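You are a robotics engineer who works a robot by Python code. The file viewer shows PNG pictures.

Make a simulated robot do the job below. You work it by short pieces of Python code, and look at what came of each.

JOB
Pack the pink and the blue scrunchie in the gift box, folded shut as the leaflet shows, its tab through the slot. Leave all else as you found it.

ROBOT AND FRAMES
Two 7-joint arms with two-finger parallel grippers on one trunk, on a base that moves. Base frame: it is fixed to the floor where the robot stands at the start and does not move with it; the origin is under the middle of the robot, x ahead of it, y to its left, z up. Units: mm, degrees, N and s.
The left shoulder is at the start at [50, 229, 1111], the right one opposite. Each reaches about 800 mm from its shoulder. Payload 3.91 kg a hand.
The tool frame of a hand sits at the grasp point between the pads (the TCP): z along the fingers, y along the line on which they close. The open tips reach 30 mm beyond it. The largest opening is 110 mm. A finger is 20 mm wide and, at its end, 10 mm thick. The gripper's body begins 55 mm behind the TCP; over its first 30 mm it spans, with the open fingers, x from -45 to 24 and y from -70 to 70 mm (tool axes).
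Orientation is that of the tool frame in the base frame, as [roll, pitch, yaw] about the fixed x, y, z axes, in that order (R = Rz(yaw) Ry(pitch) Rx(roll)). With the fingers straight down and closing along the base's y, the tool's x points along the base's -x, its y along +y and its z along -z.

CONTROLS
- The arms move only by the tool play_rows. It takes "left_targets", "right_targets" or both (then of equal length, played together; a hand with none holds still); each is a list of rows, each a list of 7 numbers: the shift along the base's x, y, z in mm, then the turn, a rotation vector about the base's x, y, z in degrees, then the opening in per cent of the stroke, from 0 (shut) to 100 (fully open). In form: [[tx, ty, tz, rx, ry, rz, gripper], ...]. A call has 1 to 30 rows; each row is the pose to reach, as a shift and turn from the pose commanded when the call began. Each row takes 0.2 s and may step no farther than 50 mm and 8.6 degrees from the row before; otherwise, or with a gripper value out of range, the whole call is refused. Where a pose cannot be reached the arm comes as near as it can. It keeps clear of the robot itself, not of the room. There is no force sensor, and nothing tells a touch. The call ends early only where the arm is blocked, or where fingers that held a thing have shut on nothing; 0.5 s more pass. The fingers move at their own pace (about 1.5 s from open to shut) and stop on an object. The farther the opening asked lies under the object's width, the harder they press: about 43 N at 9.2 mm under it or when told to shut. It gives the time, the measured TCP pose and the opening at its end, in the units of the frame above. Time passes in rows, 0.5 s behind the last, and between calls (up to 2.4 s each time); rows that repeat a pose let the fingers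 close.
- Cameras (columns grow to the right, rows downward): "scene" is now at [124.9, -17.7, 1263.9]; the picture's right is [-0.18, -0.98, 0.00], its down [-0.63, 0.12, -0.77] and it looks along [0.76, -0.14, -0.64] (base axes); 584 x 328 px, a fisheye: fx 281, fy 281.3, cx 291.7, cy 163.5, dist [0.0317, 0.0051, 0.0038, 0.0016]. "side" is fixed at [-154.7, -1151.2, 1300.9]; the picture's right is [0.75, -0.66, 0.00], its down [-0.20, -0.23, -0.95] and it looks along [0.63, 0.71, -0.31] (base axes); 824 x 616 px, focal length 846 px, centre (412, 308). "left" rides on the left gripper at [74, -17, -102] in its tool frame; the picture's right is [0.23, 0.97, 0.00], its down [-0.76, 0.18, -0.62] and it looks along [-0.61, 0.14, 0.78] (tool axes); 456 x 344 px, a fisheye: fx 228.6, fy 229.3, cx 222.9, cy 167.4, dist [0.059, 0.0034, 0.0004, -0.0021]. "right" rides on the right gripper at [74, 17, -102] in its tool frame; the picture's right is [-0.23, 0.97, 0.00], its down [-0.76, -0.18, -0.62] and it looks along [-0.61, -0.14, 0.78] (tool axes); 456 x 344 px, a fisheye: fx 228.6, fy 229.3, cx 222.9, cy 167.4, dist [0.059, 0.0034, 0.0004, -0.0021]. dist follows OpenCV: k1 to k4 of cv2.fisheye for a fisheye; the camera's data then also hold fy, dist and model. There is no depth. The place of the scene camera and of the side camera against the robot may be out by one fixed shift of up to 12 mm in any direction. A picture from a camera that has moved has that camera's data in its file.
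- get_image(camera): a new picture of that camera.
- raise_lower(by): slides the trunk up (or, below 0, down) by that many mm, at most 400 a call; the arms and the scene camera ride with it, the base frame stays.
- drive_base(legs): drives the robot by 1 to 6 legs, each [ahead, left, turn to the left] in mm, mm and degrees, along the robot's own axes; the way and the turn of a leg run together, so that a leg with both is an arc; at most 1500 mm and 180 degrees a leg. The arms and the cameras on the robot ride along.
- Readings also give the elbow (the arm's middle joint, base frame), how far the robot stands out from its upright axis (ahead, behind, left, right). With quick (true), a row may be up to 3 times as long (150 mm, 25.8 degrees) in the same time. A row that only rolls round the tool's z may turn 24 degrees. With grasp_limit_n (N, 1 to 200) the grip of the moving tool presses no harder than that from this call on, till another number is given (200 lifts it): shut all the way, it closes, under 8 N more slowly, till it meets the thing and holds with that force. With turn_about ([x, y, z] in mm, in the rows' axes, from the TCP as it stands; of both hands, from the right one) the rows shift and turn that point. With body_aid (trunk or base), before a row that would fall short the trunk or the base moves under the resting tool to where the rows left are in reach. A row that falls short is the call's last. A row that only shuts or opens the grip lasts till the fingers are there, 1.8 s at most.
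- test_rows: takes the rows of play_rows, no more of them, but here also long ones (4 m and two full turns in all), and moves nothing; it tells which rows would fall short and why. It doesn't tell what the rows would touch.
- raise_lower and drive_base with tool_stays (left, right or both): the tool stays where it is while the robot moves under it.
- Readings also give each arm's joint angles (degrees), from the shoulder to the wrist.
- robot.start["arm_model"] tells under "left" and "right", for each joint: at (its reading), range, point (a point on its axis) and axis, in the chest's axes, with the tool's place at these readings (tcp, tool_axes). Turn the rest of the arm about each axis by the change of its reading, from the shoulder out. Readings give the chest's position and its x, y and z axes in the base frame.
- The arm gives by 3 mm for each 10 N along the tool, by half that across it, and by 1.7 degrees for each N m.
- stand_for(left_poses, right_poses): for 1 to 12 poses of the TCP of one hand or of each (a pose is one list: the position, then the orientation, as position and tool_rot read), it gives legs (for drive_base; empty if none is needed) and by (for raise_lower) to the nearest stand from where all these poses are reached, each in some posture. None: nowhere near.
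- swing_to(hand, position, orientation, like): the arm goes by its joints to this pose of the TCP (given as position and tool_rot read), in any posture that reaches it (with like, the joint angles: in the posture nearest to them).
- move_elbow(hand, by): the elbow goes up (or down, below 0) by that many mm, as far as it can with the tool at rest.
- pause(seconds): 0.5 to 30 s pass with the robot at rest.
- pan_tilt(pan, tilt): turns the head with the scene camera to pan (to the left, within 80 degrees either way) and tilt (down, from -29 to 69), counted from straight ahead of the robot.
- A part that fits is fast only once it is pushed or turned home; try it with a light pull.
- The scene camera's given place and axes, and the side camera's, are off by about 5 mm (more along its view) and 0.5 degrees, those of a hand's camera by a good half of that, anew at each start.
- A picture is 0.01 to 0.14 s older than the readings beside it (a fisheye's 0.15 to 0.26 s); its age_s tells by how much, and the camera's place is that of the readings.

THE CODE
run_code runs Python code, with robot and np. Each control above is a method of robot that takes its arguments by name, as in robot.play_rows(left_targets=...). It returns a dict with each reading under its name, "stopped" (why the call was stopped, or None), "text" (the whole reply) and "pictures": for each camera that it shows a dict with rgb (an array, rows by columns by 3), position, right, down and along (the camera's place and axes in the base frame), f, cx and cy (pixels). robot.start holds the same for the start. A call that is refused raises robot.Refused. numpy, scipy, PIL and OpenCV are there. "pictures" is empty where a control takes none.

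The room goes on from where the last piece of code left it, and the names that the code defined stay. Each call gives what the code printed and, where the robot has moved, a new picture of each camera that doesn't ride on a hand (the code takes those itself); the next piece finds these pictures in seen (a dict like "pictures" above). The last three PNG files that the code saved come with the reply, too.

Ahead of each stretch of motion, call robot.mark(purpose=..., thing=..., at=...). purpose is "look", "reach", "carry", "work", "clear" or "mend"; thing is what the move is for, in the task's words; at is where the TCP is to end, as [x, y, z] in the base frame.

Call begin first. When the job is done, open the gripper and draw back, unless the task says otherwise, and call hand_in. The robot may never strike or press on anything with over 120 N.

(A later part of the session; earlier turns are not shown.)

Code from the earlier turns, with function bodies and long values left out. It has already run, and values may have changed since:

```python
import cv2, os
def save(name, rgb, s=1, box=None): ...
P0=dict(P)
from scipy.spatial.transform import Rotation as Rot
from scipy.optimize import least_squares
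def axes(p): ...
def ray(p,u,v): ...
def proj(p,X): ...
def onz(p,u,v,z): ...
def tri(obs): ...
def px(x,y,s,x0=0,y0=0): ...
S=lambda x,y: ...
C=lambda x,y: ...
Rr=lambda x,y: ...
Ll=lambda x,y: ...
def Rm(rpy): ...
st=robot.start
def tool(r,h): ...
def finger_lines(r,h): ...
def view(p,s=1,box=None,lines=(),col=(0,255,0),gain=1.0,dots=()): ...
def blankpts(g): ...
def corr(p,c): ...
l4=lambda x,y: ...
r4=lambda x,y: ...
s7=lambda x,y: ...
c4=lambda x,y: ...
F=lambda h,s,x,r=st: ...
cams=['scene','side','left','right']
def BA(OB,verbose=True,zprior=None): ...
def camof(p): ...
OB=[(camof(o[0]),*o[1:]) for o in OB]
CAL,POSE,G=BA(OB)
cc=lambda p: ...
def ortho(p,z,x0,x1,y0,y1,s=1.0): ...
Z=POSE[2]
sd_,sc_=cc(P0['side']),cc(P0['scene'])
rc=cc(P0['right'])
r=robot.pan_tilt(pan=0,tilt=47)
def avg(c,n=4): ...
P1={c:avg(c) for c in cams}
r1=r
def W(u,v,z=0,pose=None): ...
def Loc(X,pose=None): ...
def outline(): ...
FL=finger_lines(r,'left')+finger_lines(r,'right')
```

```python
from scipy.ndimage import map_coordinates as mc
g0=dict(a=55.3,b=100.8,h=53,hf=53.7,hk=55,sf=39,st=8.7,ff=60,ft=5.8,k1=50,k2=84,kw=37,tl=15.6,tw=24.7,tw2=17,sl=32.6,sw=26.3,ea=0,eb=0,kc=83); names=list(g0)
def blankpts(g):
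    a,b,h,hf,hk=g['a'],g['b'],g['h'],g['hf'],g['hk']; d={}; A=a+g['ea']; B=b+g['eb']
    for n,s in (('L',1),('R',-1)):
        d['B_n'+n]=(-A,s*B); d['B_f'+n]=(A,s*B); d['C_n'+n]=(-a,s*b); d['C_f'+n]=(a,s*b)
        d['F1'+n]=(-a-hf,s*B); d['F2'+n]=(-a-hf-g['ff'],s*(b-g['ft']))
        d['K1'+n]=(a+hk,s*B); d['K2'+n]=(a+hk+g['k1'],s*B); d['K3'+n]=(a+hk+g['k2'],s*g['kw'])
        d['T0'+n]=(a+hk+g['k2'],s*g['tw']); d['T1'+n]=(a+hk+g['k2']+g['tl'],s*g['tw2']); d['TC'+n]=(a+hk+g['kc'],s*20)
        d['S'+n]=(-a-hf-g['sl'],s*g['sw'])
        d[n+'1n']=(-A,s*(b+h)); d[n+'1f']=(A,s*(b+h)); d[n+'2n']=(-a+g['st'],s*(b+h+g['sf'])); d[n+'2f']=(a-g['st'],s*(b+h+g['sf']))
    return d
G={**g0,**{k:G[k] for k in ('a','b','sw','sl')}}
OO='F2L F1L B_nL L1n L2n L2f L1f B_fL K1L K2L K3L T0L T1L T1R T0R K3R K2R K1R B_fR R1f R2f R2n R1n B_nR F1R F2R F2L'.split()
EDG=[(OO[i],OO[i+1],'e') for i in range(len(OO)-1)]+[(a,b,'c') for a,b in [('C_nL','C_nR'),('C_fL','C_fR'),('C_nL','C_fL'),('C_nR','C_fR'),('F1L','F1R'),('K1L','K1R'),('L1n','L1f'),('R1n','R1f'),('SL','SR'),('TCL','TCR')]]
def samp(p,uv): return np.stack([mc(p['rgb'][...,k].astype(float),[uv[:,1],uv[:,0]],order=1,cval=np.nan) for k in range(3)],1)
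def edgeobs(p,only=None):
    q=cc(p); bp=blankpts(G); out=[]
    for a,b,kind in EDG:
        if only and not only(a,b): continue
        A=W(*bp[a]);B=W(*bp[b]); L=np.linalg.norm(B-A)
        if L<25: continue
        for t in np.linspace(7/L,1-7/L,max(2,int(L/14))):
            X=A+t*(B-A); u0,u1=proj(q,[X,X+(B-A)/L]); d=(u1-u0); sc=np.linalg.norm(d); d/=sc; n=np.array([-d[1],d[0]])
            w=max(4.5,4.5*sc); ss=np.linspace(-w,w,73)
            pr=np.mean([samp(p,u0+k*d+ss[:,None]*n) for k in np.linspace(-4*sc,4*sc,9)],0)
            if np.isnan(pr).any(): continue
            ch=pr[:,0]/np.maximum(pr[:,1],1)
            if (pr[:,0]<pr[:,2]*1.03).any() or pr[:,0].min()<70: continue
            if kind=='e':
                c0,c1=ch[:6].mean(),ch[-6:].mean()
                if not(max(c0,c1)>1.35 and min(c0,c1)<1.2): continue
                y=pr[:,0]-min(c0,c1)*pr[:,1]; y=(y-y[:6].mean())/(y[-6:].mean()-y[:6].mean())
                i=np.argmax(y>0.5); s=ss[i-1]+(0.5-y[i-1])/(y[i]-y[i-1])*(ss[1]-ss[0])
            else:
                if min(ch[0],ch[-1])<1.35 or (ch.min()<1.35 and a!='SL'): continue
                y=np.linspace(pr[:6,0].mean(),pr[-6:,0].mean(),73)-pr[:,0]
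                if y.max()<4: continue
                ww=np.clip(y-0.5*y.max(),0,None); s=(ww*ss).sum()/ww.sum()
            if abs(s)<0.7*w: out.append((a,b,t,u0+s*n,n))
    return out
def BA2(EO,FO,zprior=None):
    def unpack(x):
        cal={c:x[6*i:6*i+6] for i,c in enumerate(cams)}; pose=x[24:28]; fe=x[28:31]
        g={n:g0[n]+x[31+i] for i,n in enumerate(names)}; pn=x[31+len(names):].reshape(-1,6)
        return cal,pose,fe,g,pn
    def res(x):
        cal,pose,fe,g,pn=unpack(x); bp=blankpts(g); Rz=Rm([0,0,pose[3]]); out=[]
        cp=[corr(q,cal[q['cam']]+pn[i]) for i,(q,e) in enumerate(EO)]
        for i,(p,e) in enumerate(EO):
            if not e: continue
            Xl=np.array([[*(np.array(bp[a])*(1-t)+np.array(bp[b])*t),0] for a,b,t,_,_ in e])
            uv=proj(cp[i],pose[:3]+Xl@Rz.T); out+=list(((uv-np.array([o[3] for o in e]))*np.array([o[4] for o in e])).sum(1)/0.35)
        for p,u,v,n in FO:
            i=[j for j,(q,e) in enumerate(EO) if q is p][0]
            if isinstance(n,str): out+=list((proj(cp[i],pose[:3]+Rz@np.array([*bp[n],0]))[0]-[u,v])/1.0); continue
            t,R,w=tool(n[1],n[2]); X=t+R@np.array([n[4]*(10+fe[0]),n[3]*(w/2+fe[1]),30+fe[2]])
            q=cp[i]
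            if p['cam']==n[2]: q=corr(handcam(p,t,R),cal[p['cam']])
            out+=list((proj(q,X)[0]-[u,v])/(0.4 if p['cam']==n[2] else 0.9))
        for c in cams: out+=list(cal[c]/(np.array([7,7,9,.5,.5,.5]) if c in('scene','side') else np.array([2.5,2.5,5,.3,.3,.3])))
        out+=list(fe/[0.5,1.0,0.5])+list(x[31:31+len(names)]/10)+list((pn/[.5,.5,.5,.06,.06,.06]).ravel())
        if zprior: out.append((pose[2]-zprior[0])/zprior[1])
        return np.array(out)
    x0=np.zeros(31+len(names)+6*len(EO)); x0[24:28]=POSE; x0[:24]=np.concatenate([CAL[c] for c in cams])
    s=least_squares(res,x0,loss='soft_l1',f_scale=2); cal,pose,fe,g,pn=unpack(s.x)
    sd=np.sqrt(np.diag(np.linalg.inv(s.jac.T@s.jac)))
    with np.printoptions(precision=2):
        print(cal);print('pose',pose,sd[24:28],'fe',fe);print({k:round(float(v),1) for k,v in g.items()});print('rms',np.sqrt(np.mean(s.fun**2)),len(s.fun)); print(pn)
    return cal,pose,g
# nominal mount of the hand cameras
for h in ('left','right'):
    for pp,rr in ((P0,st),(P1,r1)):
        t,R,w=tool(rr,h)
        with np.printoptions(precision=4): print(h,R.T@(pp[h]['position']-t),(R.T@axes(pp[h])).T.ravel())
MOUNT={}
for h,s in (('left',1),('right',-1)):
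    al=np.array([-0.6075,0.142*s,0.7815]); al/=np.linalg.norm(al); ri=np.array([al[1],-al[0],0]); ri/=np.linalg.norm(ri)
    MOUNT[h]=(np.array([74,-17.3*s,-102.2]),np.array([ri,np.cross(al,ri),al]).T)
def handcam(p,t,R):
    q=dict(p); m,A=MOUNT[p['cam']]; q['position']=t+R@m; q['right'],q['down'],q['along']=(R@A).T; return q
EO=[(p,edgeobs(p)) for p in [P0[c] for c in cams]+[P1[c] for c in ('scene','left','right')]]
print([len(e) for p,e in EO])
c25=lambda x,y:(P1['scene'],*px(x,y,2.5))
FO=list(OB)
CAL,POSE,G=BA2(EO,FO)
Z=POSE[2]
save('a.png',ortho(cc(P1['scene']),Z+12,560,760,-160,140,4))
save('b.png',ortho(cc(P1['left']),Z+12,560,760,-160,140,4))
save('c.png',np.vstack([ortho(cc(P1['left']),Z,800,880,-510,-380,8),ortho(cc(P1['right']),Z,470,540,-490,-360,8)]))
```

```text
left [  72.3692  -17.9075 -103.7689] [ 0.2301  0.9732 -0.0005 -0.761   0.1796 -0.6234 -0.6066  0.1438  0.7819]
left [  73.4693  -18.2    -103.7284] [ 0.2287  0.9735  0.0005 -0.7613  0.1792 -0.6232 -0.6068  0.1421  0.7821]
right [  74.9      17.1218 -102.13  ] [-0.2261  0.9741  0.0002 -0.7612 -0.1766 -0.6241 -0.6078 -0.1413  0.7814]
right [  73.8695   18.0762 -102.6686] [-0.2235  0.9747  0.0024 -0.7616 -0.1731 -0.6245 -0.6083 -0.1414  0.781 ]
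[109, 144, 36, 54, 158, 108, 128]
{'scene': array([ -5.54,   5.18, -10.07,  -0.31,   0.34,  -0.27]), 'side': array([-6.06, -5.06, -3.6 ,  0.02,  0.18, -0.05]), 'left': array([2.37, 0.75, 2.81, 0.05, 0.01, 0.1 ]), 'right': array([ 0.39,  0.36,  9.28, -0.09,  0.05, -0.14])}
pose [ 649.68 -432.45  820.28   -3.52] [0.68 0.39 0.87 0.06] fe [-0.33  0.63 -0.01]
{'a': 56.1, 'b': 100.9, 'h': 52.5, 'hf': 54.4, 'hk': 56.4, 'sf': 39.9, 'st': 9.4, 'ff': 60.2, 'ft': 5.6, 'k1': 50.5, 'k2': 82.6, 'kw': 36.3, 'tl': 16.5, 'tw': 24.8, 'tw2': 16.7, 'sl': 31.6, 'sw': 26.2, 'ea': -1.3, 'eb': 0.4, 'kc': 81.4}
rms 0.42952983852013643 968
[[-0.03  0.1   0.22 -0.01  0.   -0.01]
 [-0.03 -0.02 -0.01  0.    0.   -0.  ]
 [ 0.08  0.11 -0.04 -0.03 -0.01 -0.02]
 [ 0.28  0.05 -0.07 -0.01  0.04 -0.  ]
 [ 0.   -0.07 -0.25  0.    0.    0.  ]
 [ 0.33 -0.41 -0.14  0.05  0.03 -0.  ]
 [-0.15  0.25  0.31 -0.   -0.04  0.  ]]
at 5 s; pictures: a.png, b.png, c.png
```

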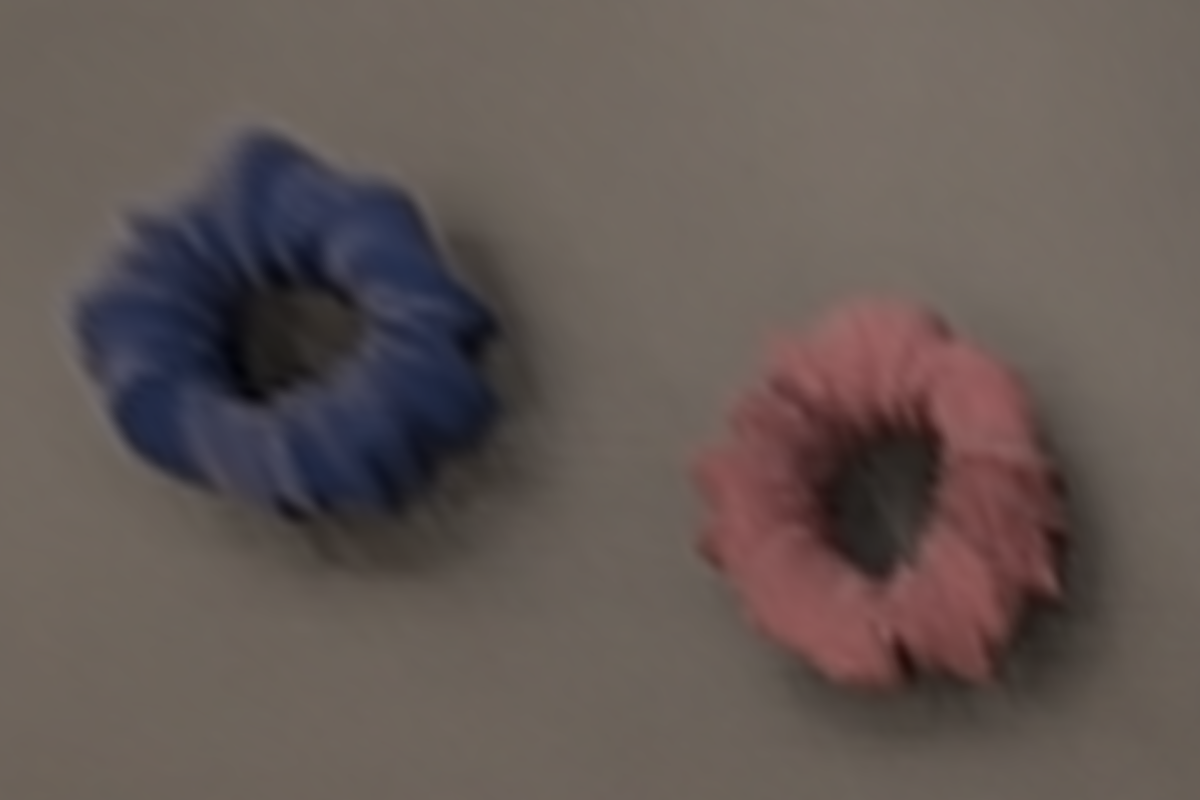

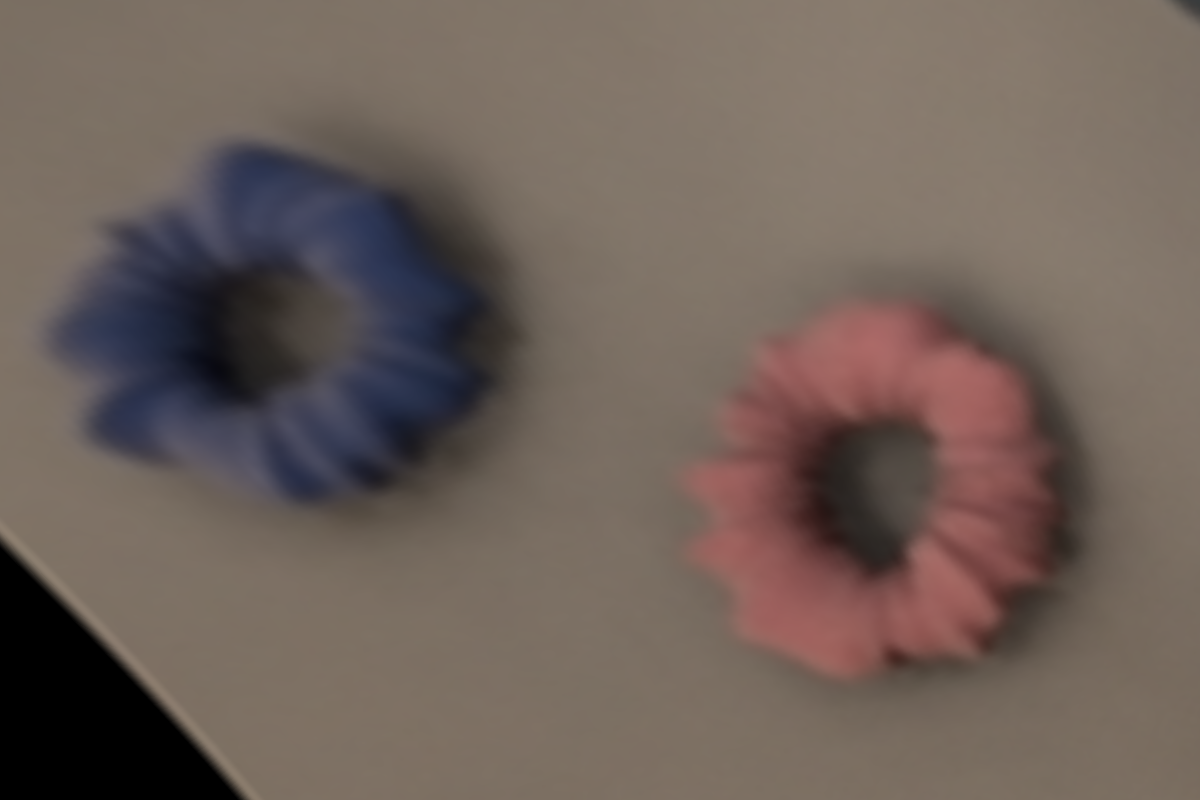

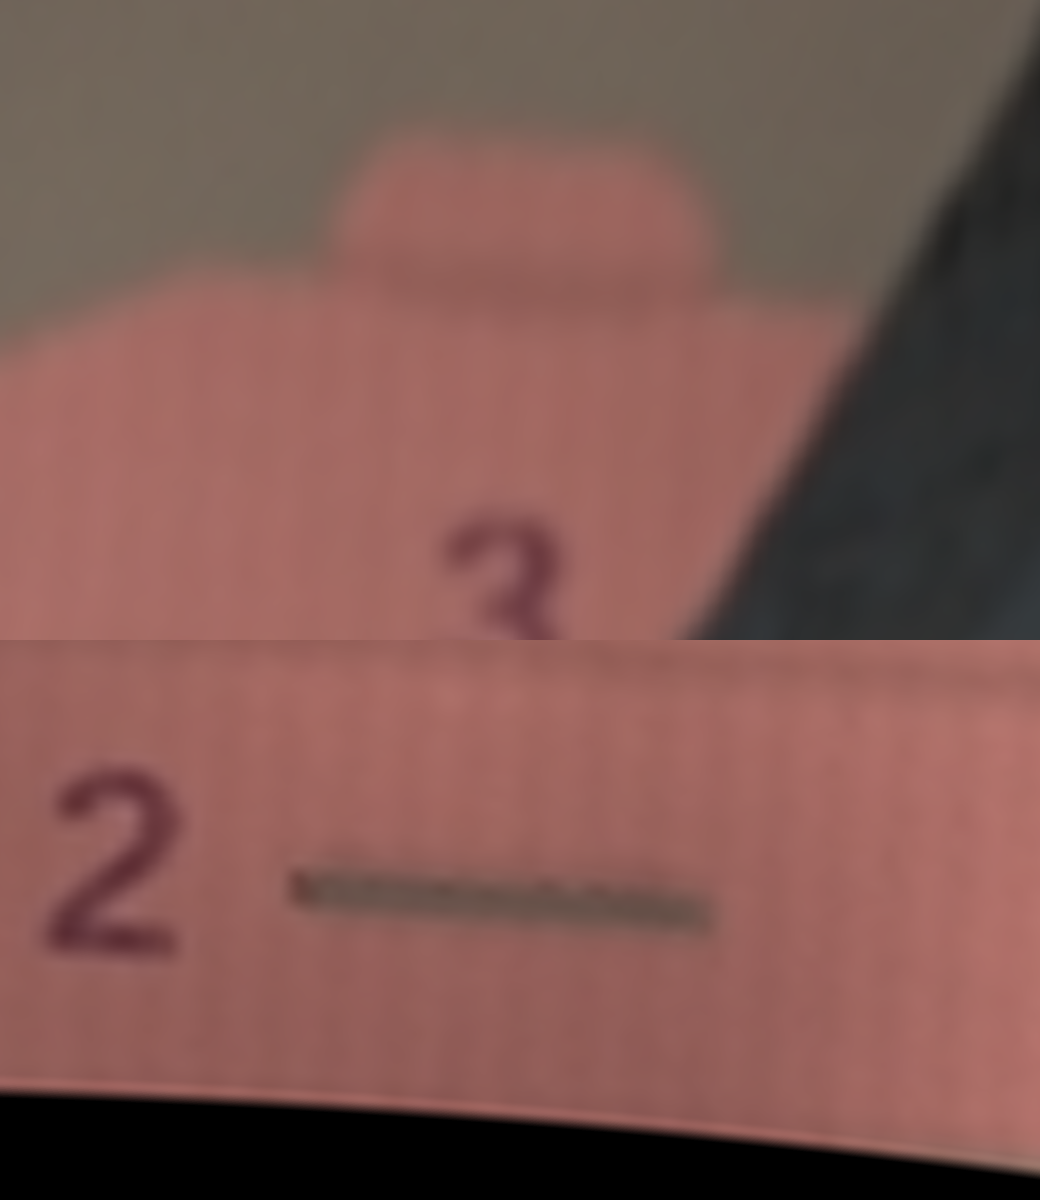

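```python
from scipy.spatial.transform import Slerp
from scipy.ndimage import gaussian_filter1d as gf
RD=Rm([180,0,180])
CMD={'left':[np.array([662.1,-332.4,1046.7]),Rm([0,0,-3.5])@RD,100.],'right':[np.array([523.9,-646.5,1072.5]),Rm([0,0,-3.5])@RD,100.]}
def ORI(yaw=0,lv=0,lu=0):
    # yaw about the vertical, then the hand leans toward +v by lv and toward +u by lu (box axes)
    return Rm([0,0,POSE[3]])@Rm([0,lu,0])@Rm([-lv,0,0])@Rm([0,0,yaw])@RD
def path(h,wps,step=36,rstep=6.5,smooth=0.7,n=None,start=None):
    w=[start or CMD[h]]
    for q in wps: w.append([np.array(q[0],float),w[-1][1] if len(q)<2 or q[1] is None else q[1],w[-1][2] if len(q)<3 or q[2] is None else q[2],q[3] if len(q)>3 else step])
    T=[0]
    for a,b in zip(w,w[1:]): T.append(T[-1]+max(np.linalg.norm(b[0]-a[0])/b[3],np.degrees(Rot.from_matrix(b[1]@a[1].T).magnitude())/rstep,abs(b[2]-a[2])/14,1e-3))
    T=np.array(T); pad=2*smooth; ts=np.linspace(-pad,T[-1]+pad,801); tc=np.clip(ts,0,T[-1])
    rv=(Slerp(T,Rot.from_matrix([q[1] for q in w]))(tc)*Rot.from_matrix(w[0][1]).inv()).as_rotvec()
    X=np.column_stack([np.interp(tc,T,[q[0][k] for q in w]) for k in range(3)]+[rv,np.interp(tc,T,[q[2] for q in w])])
    Xe=X[-1].copy()
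    if smooth: X=gf(X,smooth/(ts[1]-ts[0]),axis=0,mode='nearest')
    X[-1]=Xe
    n=n or max(1,int(np.ceil(ts[-1]-ts[0]-1e-6))); idx=np.linspace(0,800,n+1)[1:]
    X=np.column_stack([np.interp(idx,np.arange(801),X[:,k]) for k in range(7)])
    return [[x[:3],Rot.from_rotvec(x[3:6]).as_matrix()@w[0][1],float(np.clip(x[6],0,100))] for x in X]
def rows(h,ps): return [[*map(float,p-CMD[h][0]),*map(float,np.degrees(Rot.from_matrix(R@CMD[h][1].T).as_rotvec())),float(g)] for p,R,g in ps]
LOG=[]
def fk(r,h):
    m=robot.start['arm_model'][h]; p=np.array(m['tcp'],float); R=np.array(m['tool_axes'],float).T
    for i in range(6,-1,-1):
        ax=np.array(m['axis'][i]); Q=Rot.from_rotvec(ax/np.linalg.norm(ax)*np.radians(r[h+'_joint angles'][i]-m['at'][i])).as_matrix(); o=np.array(m['point'][i]); p=o+Q@(p-o); R=Q@R
    A=np.array(r['chest axes']).T; return np.array(r['chest position'])+A@p
def report(r,hs=('left','right')):
    print('stopped:',r['stopped'],'t',r['clock'],'chest',r['chest position'])
    for h in hs:
        t,R,w=tool(r,h); print(h,'loc',Loc(t),'err',Loc(t)-Loc(CMD[h][0]),'rot err',np.degrees(Rot.from_matrix(R@CMD[h][1].T).as_rotvec()),'w',w,'q',r[h+'_joint angles'])
def play(left=None,right=None,test=False,**kw):
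    global r
    d={h:list(p) for h,p in (('left',left),('right',right)) if p}; n=max(map(len,d.values()))
    for h in d: d[h]+= [d[h][-1]]*(n-len(d[h]))
    if test:
        ii=np.unique(np.round(np.linspace(0,n-1,min(n,30))).astype(int))
        t=robot.test_rows(**{h+'_targets':rows(h,[d[h][i] for i in ii]) for h in d})['text']; print('test',n,t); return t
    for i in range(0,n,30):
        r=robot.play_rows(**{h+'_targets':rows(h,d[h][i:i+30]) for h in d},**kw)
        for h in d: CMD[h]=list(d[h][i:i+30][-1][:3])
        LOG.append((r,{h:list(CMD[h]) for h in CMD}))
        if r['stopped']: print(r['text']); report(r,d); raise RuntimeError('stopped')
    report(r,d); return r
def mark(purpose,thing,at): robot.mark(purpose=purpose,thing=thing,at=[round(float(x),1) for x in at])
PINK=np.array([636.5,-79,Z]); BLUE=np.array([678.5,70,Z]); up=lambda z:np.array([0,0,float(z)])
pl=path('left',[(PINK+up(125),ORI(),100),(PINK+up(34),None,None,22)])
t=play(left=pl,test=True)
play(left=path('left',[(BLUE+up(125),ORI(25),100),(BLUE+up(34),),(BLUE+up(100),),(W(0,46,100),ORI(50)),(W(0,46,35),),(W(0,46,100),),(W(0,170,100),ORI(0)),(W(0,170,32),)]),test=True)
play(right=path('right',[(W(0,-46,120),ORI()),(W(0,-46,30),)]),test=True)
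```

```text
test 15 every row is in reach
test 45 every row is in reach
test 13 right hand would fall short: row 7, 8, 9, 10, 11, 12, 13 (row 7: joint 1, 2 at its end (1 is at the shoulder); short by 27.0 mm and 0.0 degrees; another posture of the arm reaches the last pose; with body_aid the robot looks for a place from which the rows are in reach)
at 5 s; pictures: scene, side
```

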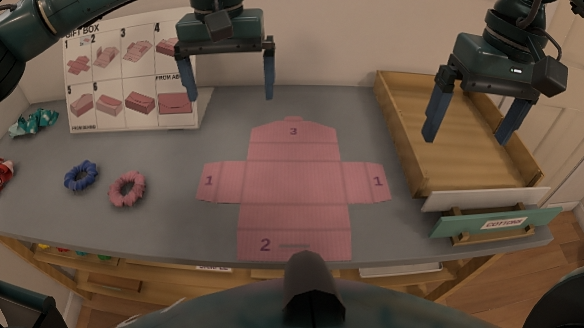

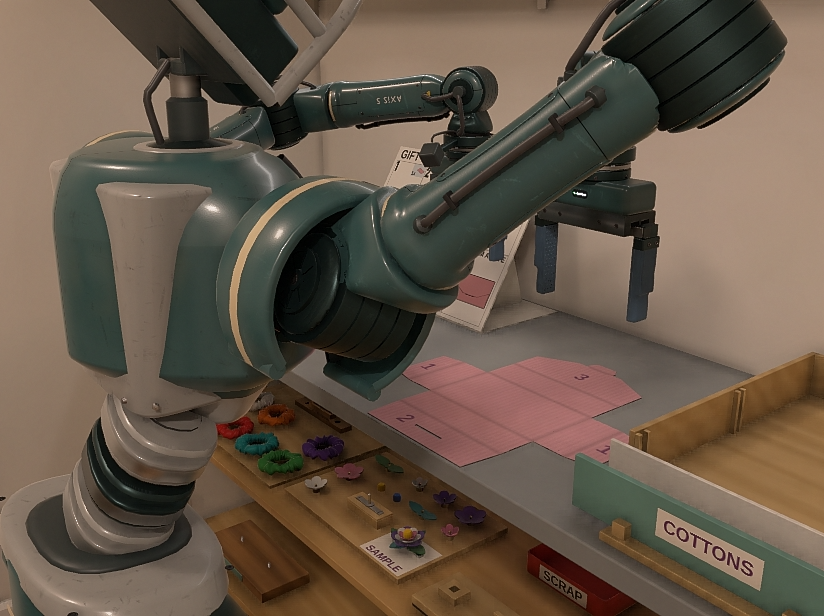

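```python
mark('reach','pink scrunchie',PINK+up(34))
play(left=pl)
pa=avg('left')
def grip(h,g,n=1,**kw): return play(**{h:[[CMD[h][0],CMD[h][1],g]]*n},**kw)
grip('left',55,grasp_limit_n=8)
pb=avg('left')
save('a.png',np.vstack([view(pa,3,(30,40,400,240),gain=1.3),view(pb,3,(30,40,400,240),gain=1.3)]))
```

```text
stopped: None t 8.5 chest [186.3, -403.3, 1113.1]
left loc [-34.  352.9  34.1] err [0.8 1.  0.1] rot err [-0.  -0.1  0.1] w 110.0 q [89.5, 68.4, -101.7, 104.8, -93.3, 78.4, -143.3]
stopped: None t 12.0 chest [186.2, -403.3, 1113.1]
left loc [-34.1 353.1  33.9] err [ 0.7  1.1 -0.1] rot err [ 0.1 -0.1  0.1] w 60.2 q [89.5, 68.4, -101.7, 104.7, -93.3, 78.4, -143.3]
at 12 s; pictures: scene, side, a.png
```

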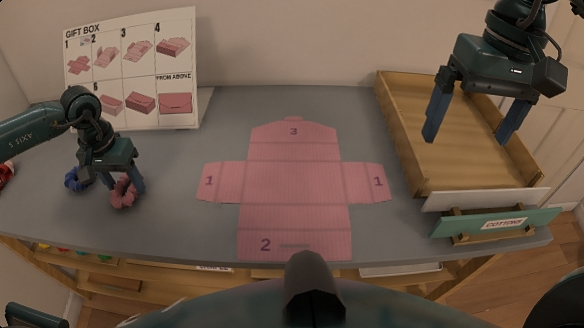

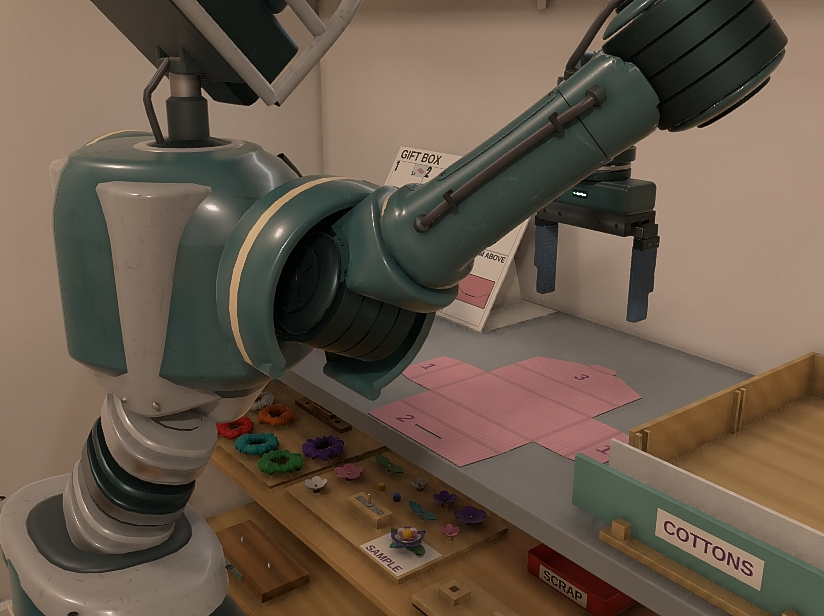

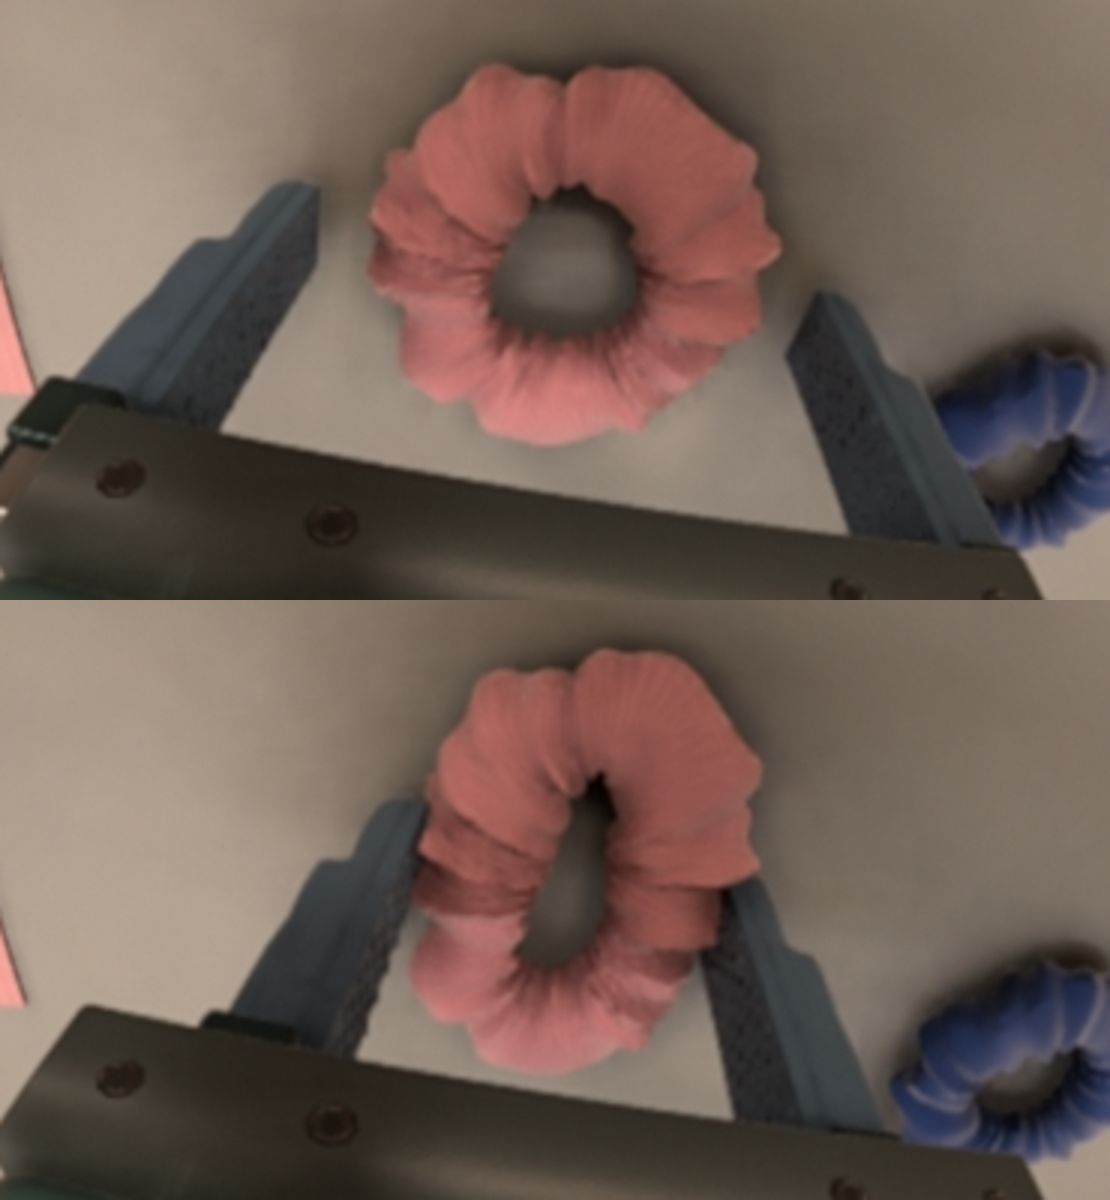

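```python
mark('carry','pink scrunchie',W(2,-46,35))
play(left=path('left',[(PINK+up(35),None,43),(PINK+up(80),None,43,25),(W(2,-46,80),),(W(2,-46,35),None,None,22)]),grasp_limit_n=10)
pb=avg('left'); P2=pb; r2=r
save('a.png',view(cc(pb),3,(0,0,456,240),outline(),gain=1.3))
```

```text
stopped: None t 16.4 chest [187.1, -403.5, 1109.9]
left loc [  2.6 -47.6  34.5] err [ 0.6 -1.6 -0.5] rot err [-0.  -0.2  0.1] w 47.9 q [87.1, 3.7, -98.1, 76.4, -91.0, 81.2, -106.9]
at 16 s; pictures: scene, side, a.png
```

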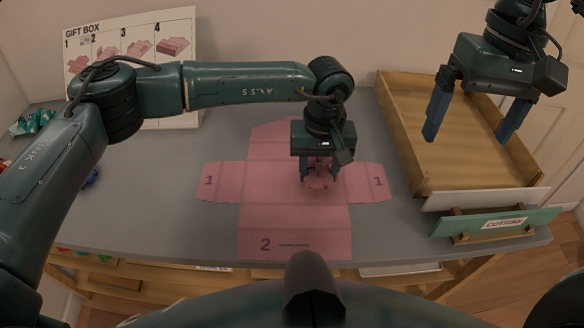

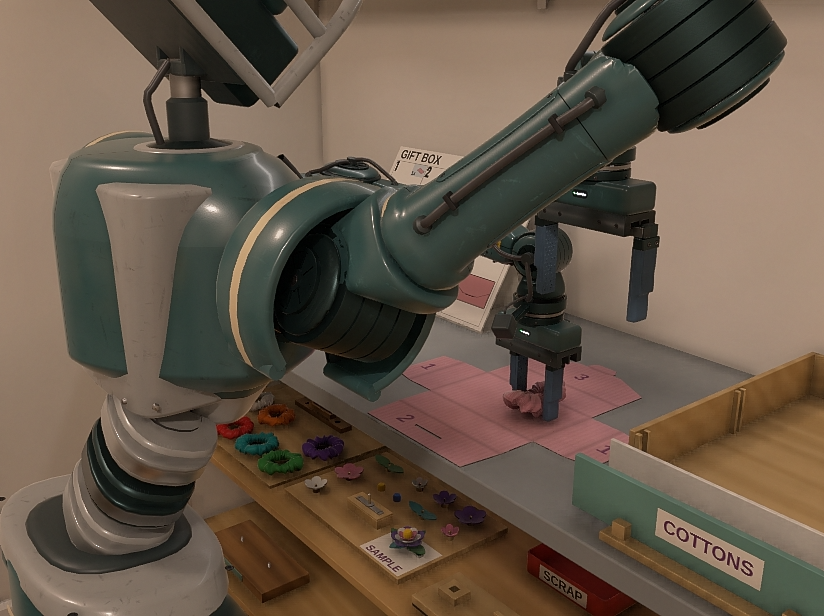

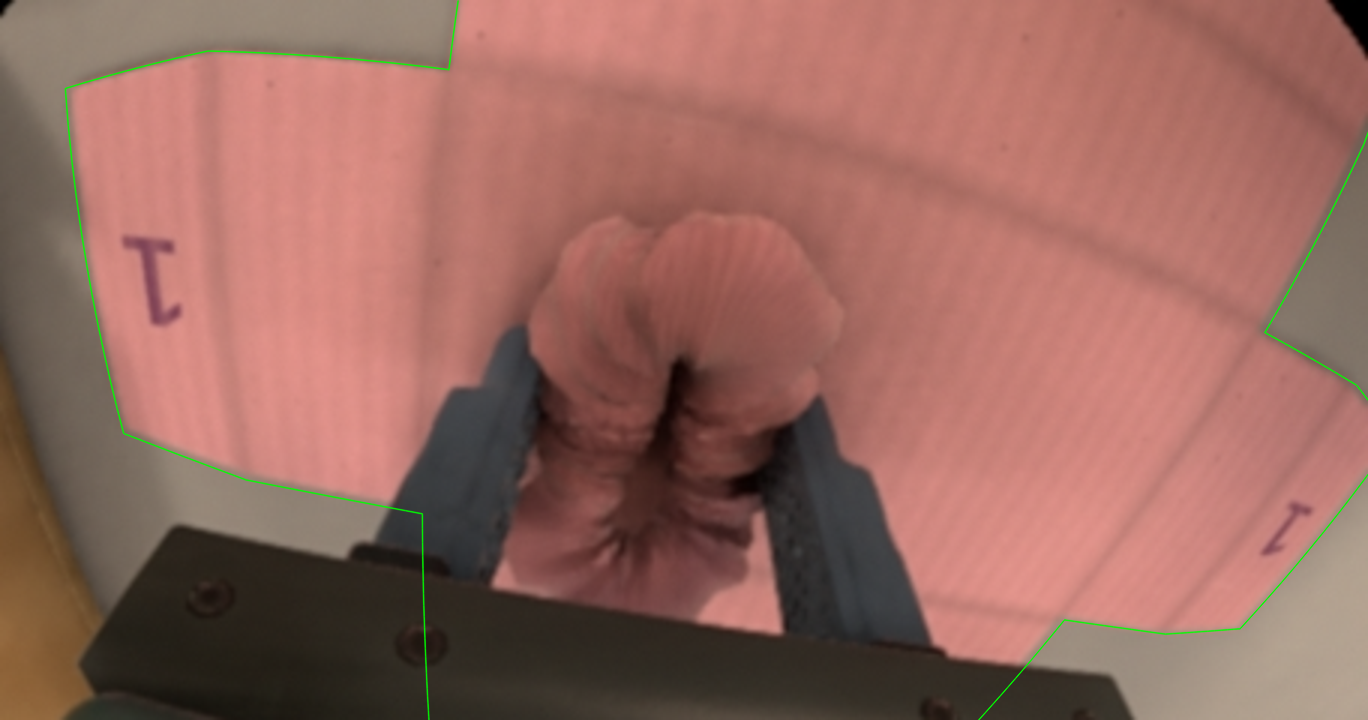

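```python
mark('clear','pink scrunchie',W(2,-46,80))
grip('left',88,grasp_limit_n=10)
mark('reach','blue scrunchie',BLUE+up(34))
play(left=path('left',[(W(2,-46,82),None,100,25),(BLUE+up(82),ORI(25),100),(BLUE+up(34),None,None,20)]))
pa=avg('left')
save('a.png',view(pa,3,(30,40,400,240),gain=1.3))
```

```text
stopped: None t 17.3 chest [187.0, -403.5, 1109.9]
left loc [  2.6 -47.4  34.3] err [ 0.6 -1.4 -0.7] rot err [-0.  -0.2  0.1] w 97.4 q [87.0, 3.7, -98.1, 76.4, -91.0, 81.2, -106.9]
stopped: None t 22.3 chest [187.0, -403.5, 1110.1]
left loc [ -2.  502.7  34.9] err [ 0.  -0.6  0.9] rot err [ 0.2 -0.1  0. ] w 109.6 q [88.8, 71.3, -100.6, 78.5, -88.2, 78.3, -148.0]
at 22 s; pictures: scene, side, a.png
```

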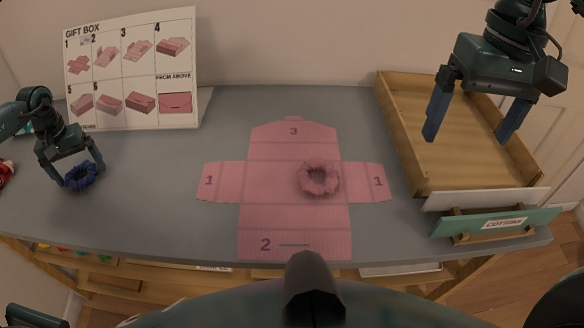

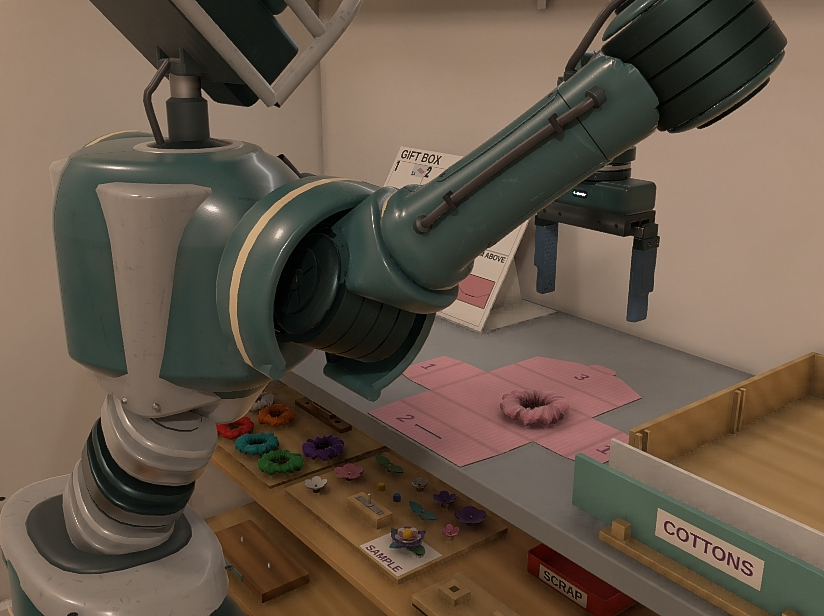

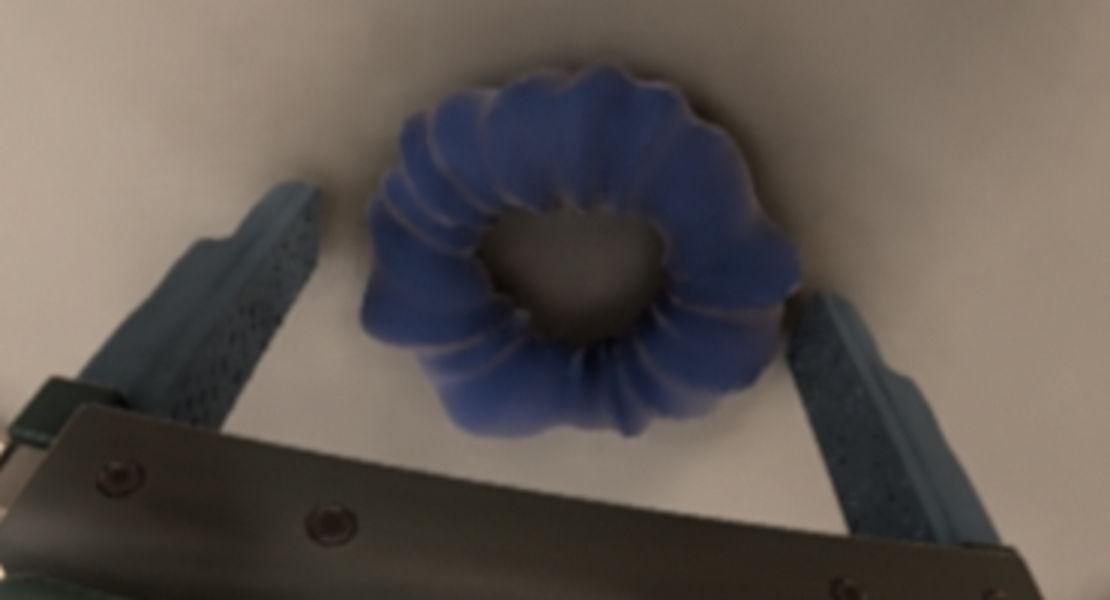

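```python
grip('left',50,grasp_limit_n=10)
mark('carry','blue scrunchie',W(1,46,35))
play(left=path('left',[(BLUE+up(80),None,None,25),(W(1,46,80),ORI(50)),(W(1,46,35),None,None,22)]))
P3=avg('left'); r3=r
mark('clear','blue scrunchie',W(1,46,35))
grip('left',90)
pa=avg('left')
save('a.png',np.vstack([view(cc(P3),3,(0,0,456,240),outline(),gain=1.3),view(cc(pa),3,(0,0,456,240),outline(),gain=1.3)]))
ps=avg('scene'); pd=avg('side')
save('b.png',view(cc(ps),6,(180,100,400,270),outline()+finger_lines(r,'left'),gain=1.5))
save('c.png',view(cc(pd),5,(355,300,655,480),outline()+finger_lines(r,'left'),gain=1.5))
```

```text
stopped: None t 26.5 chest [187.0, -403.5, 1110.1]
left loc [ -1.8 502.5  35.3] err [ 0.2 -0.8  1.3] rot err [ 0.2 -0.1  0. ] w 55.2 q [88.8, 71.3, -100.6, 78.5, -88.2, 78.3, -148.0]
stopped: None t 30.8 chest [185.6, -402.9, 1109.5]
left loc [ 0.  45.9 35.6] err [-1.  -0.1  0.6] rot err [-0.1  0.1  0.2] w 55.2 q [88.5, 20.0, -99.5, 90.2, -91.3, 80.0, -59.5]
stopped: None t 31.9 chest [185.6, -402.9, 1109.5]
left loc [ 0.1 46.  35.5] err [-0.9  0.   0.5] rot err [-0.1  0.1  0.2] w 99.1 q [88.5, 20.0, -99.5, 90.2, -91.3, 79.9, -59.5]
at 32 s; pictures: scene, side, a.png, b.png, c.png
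```

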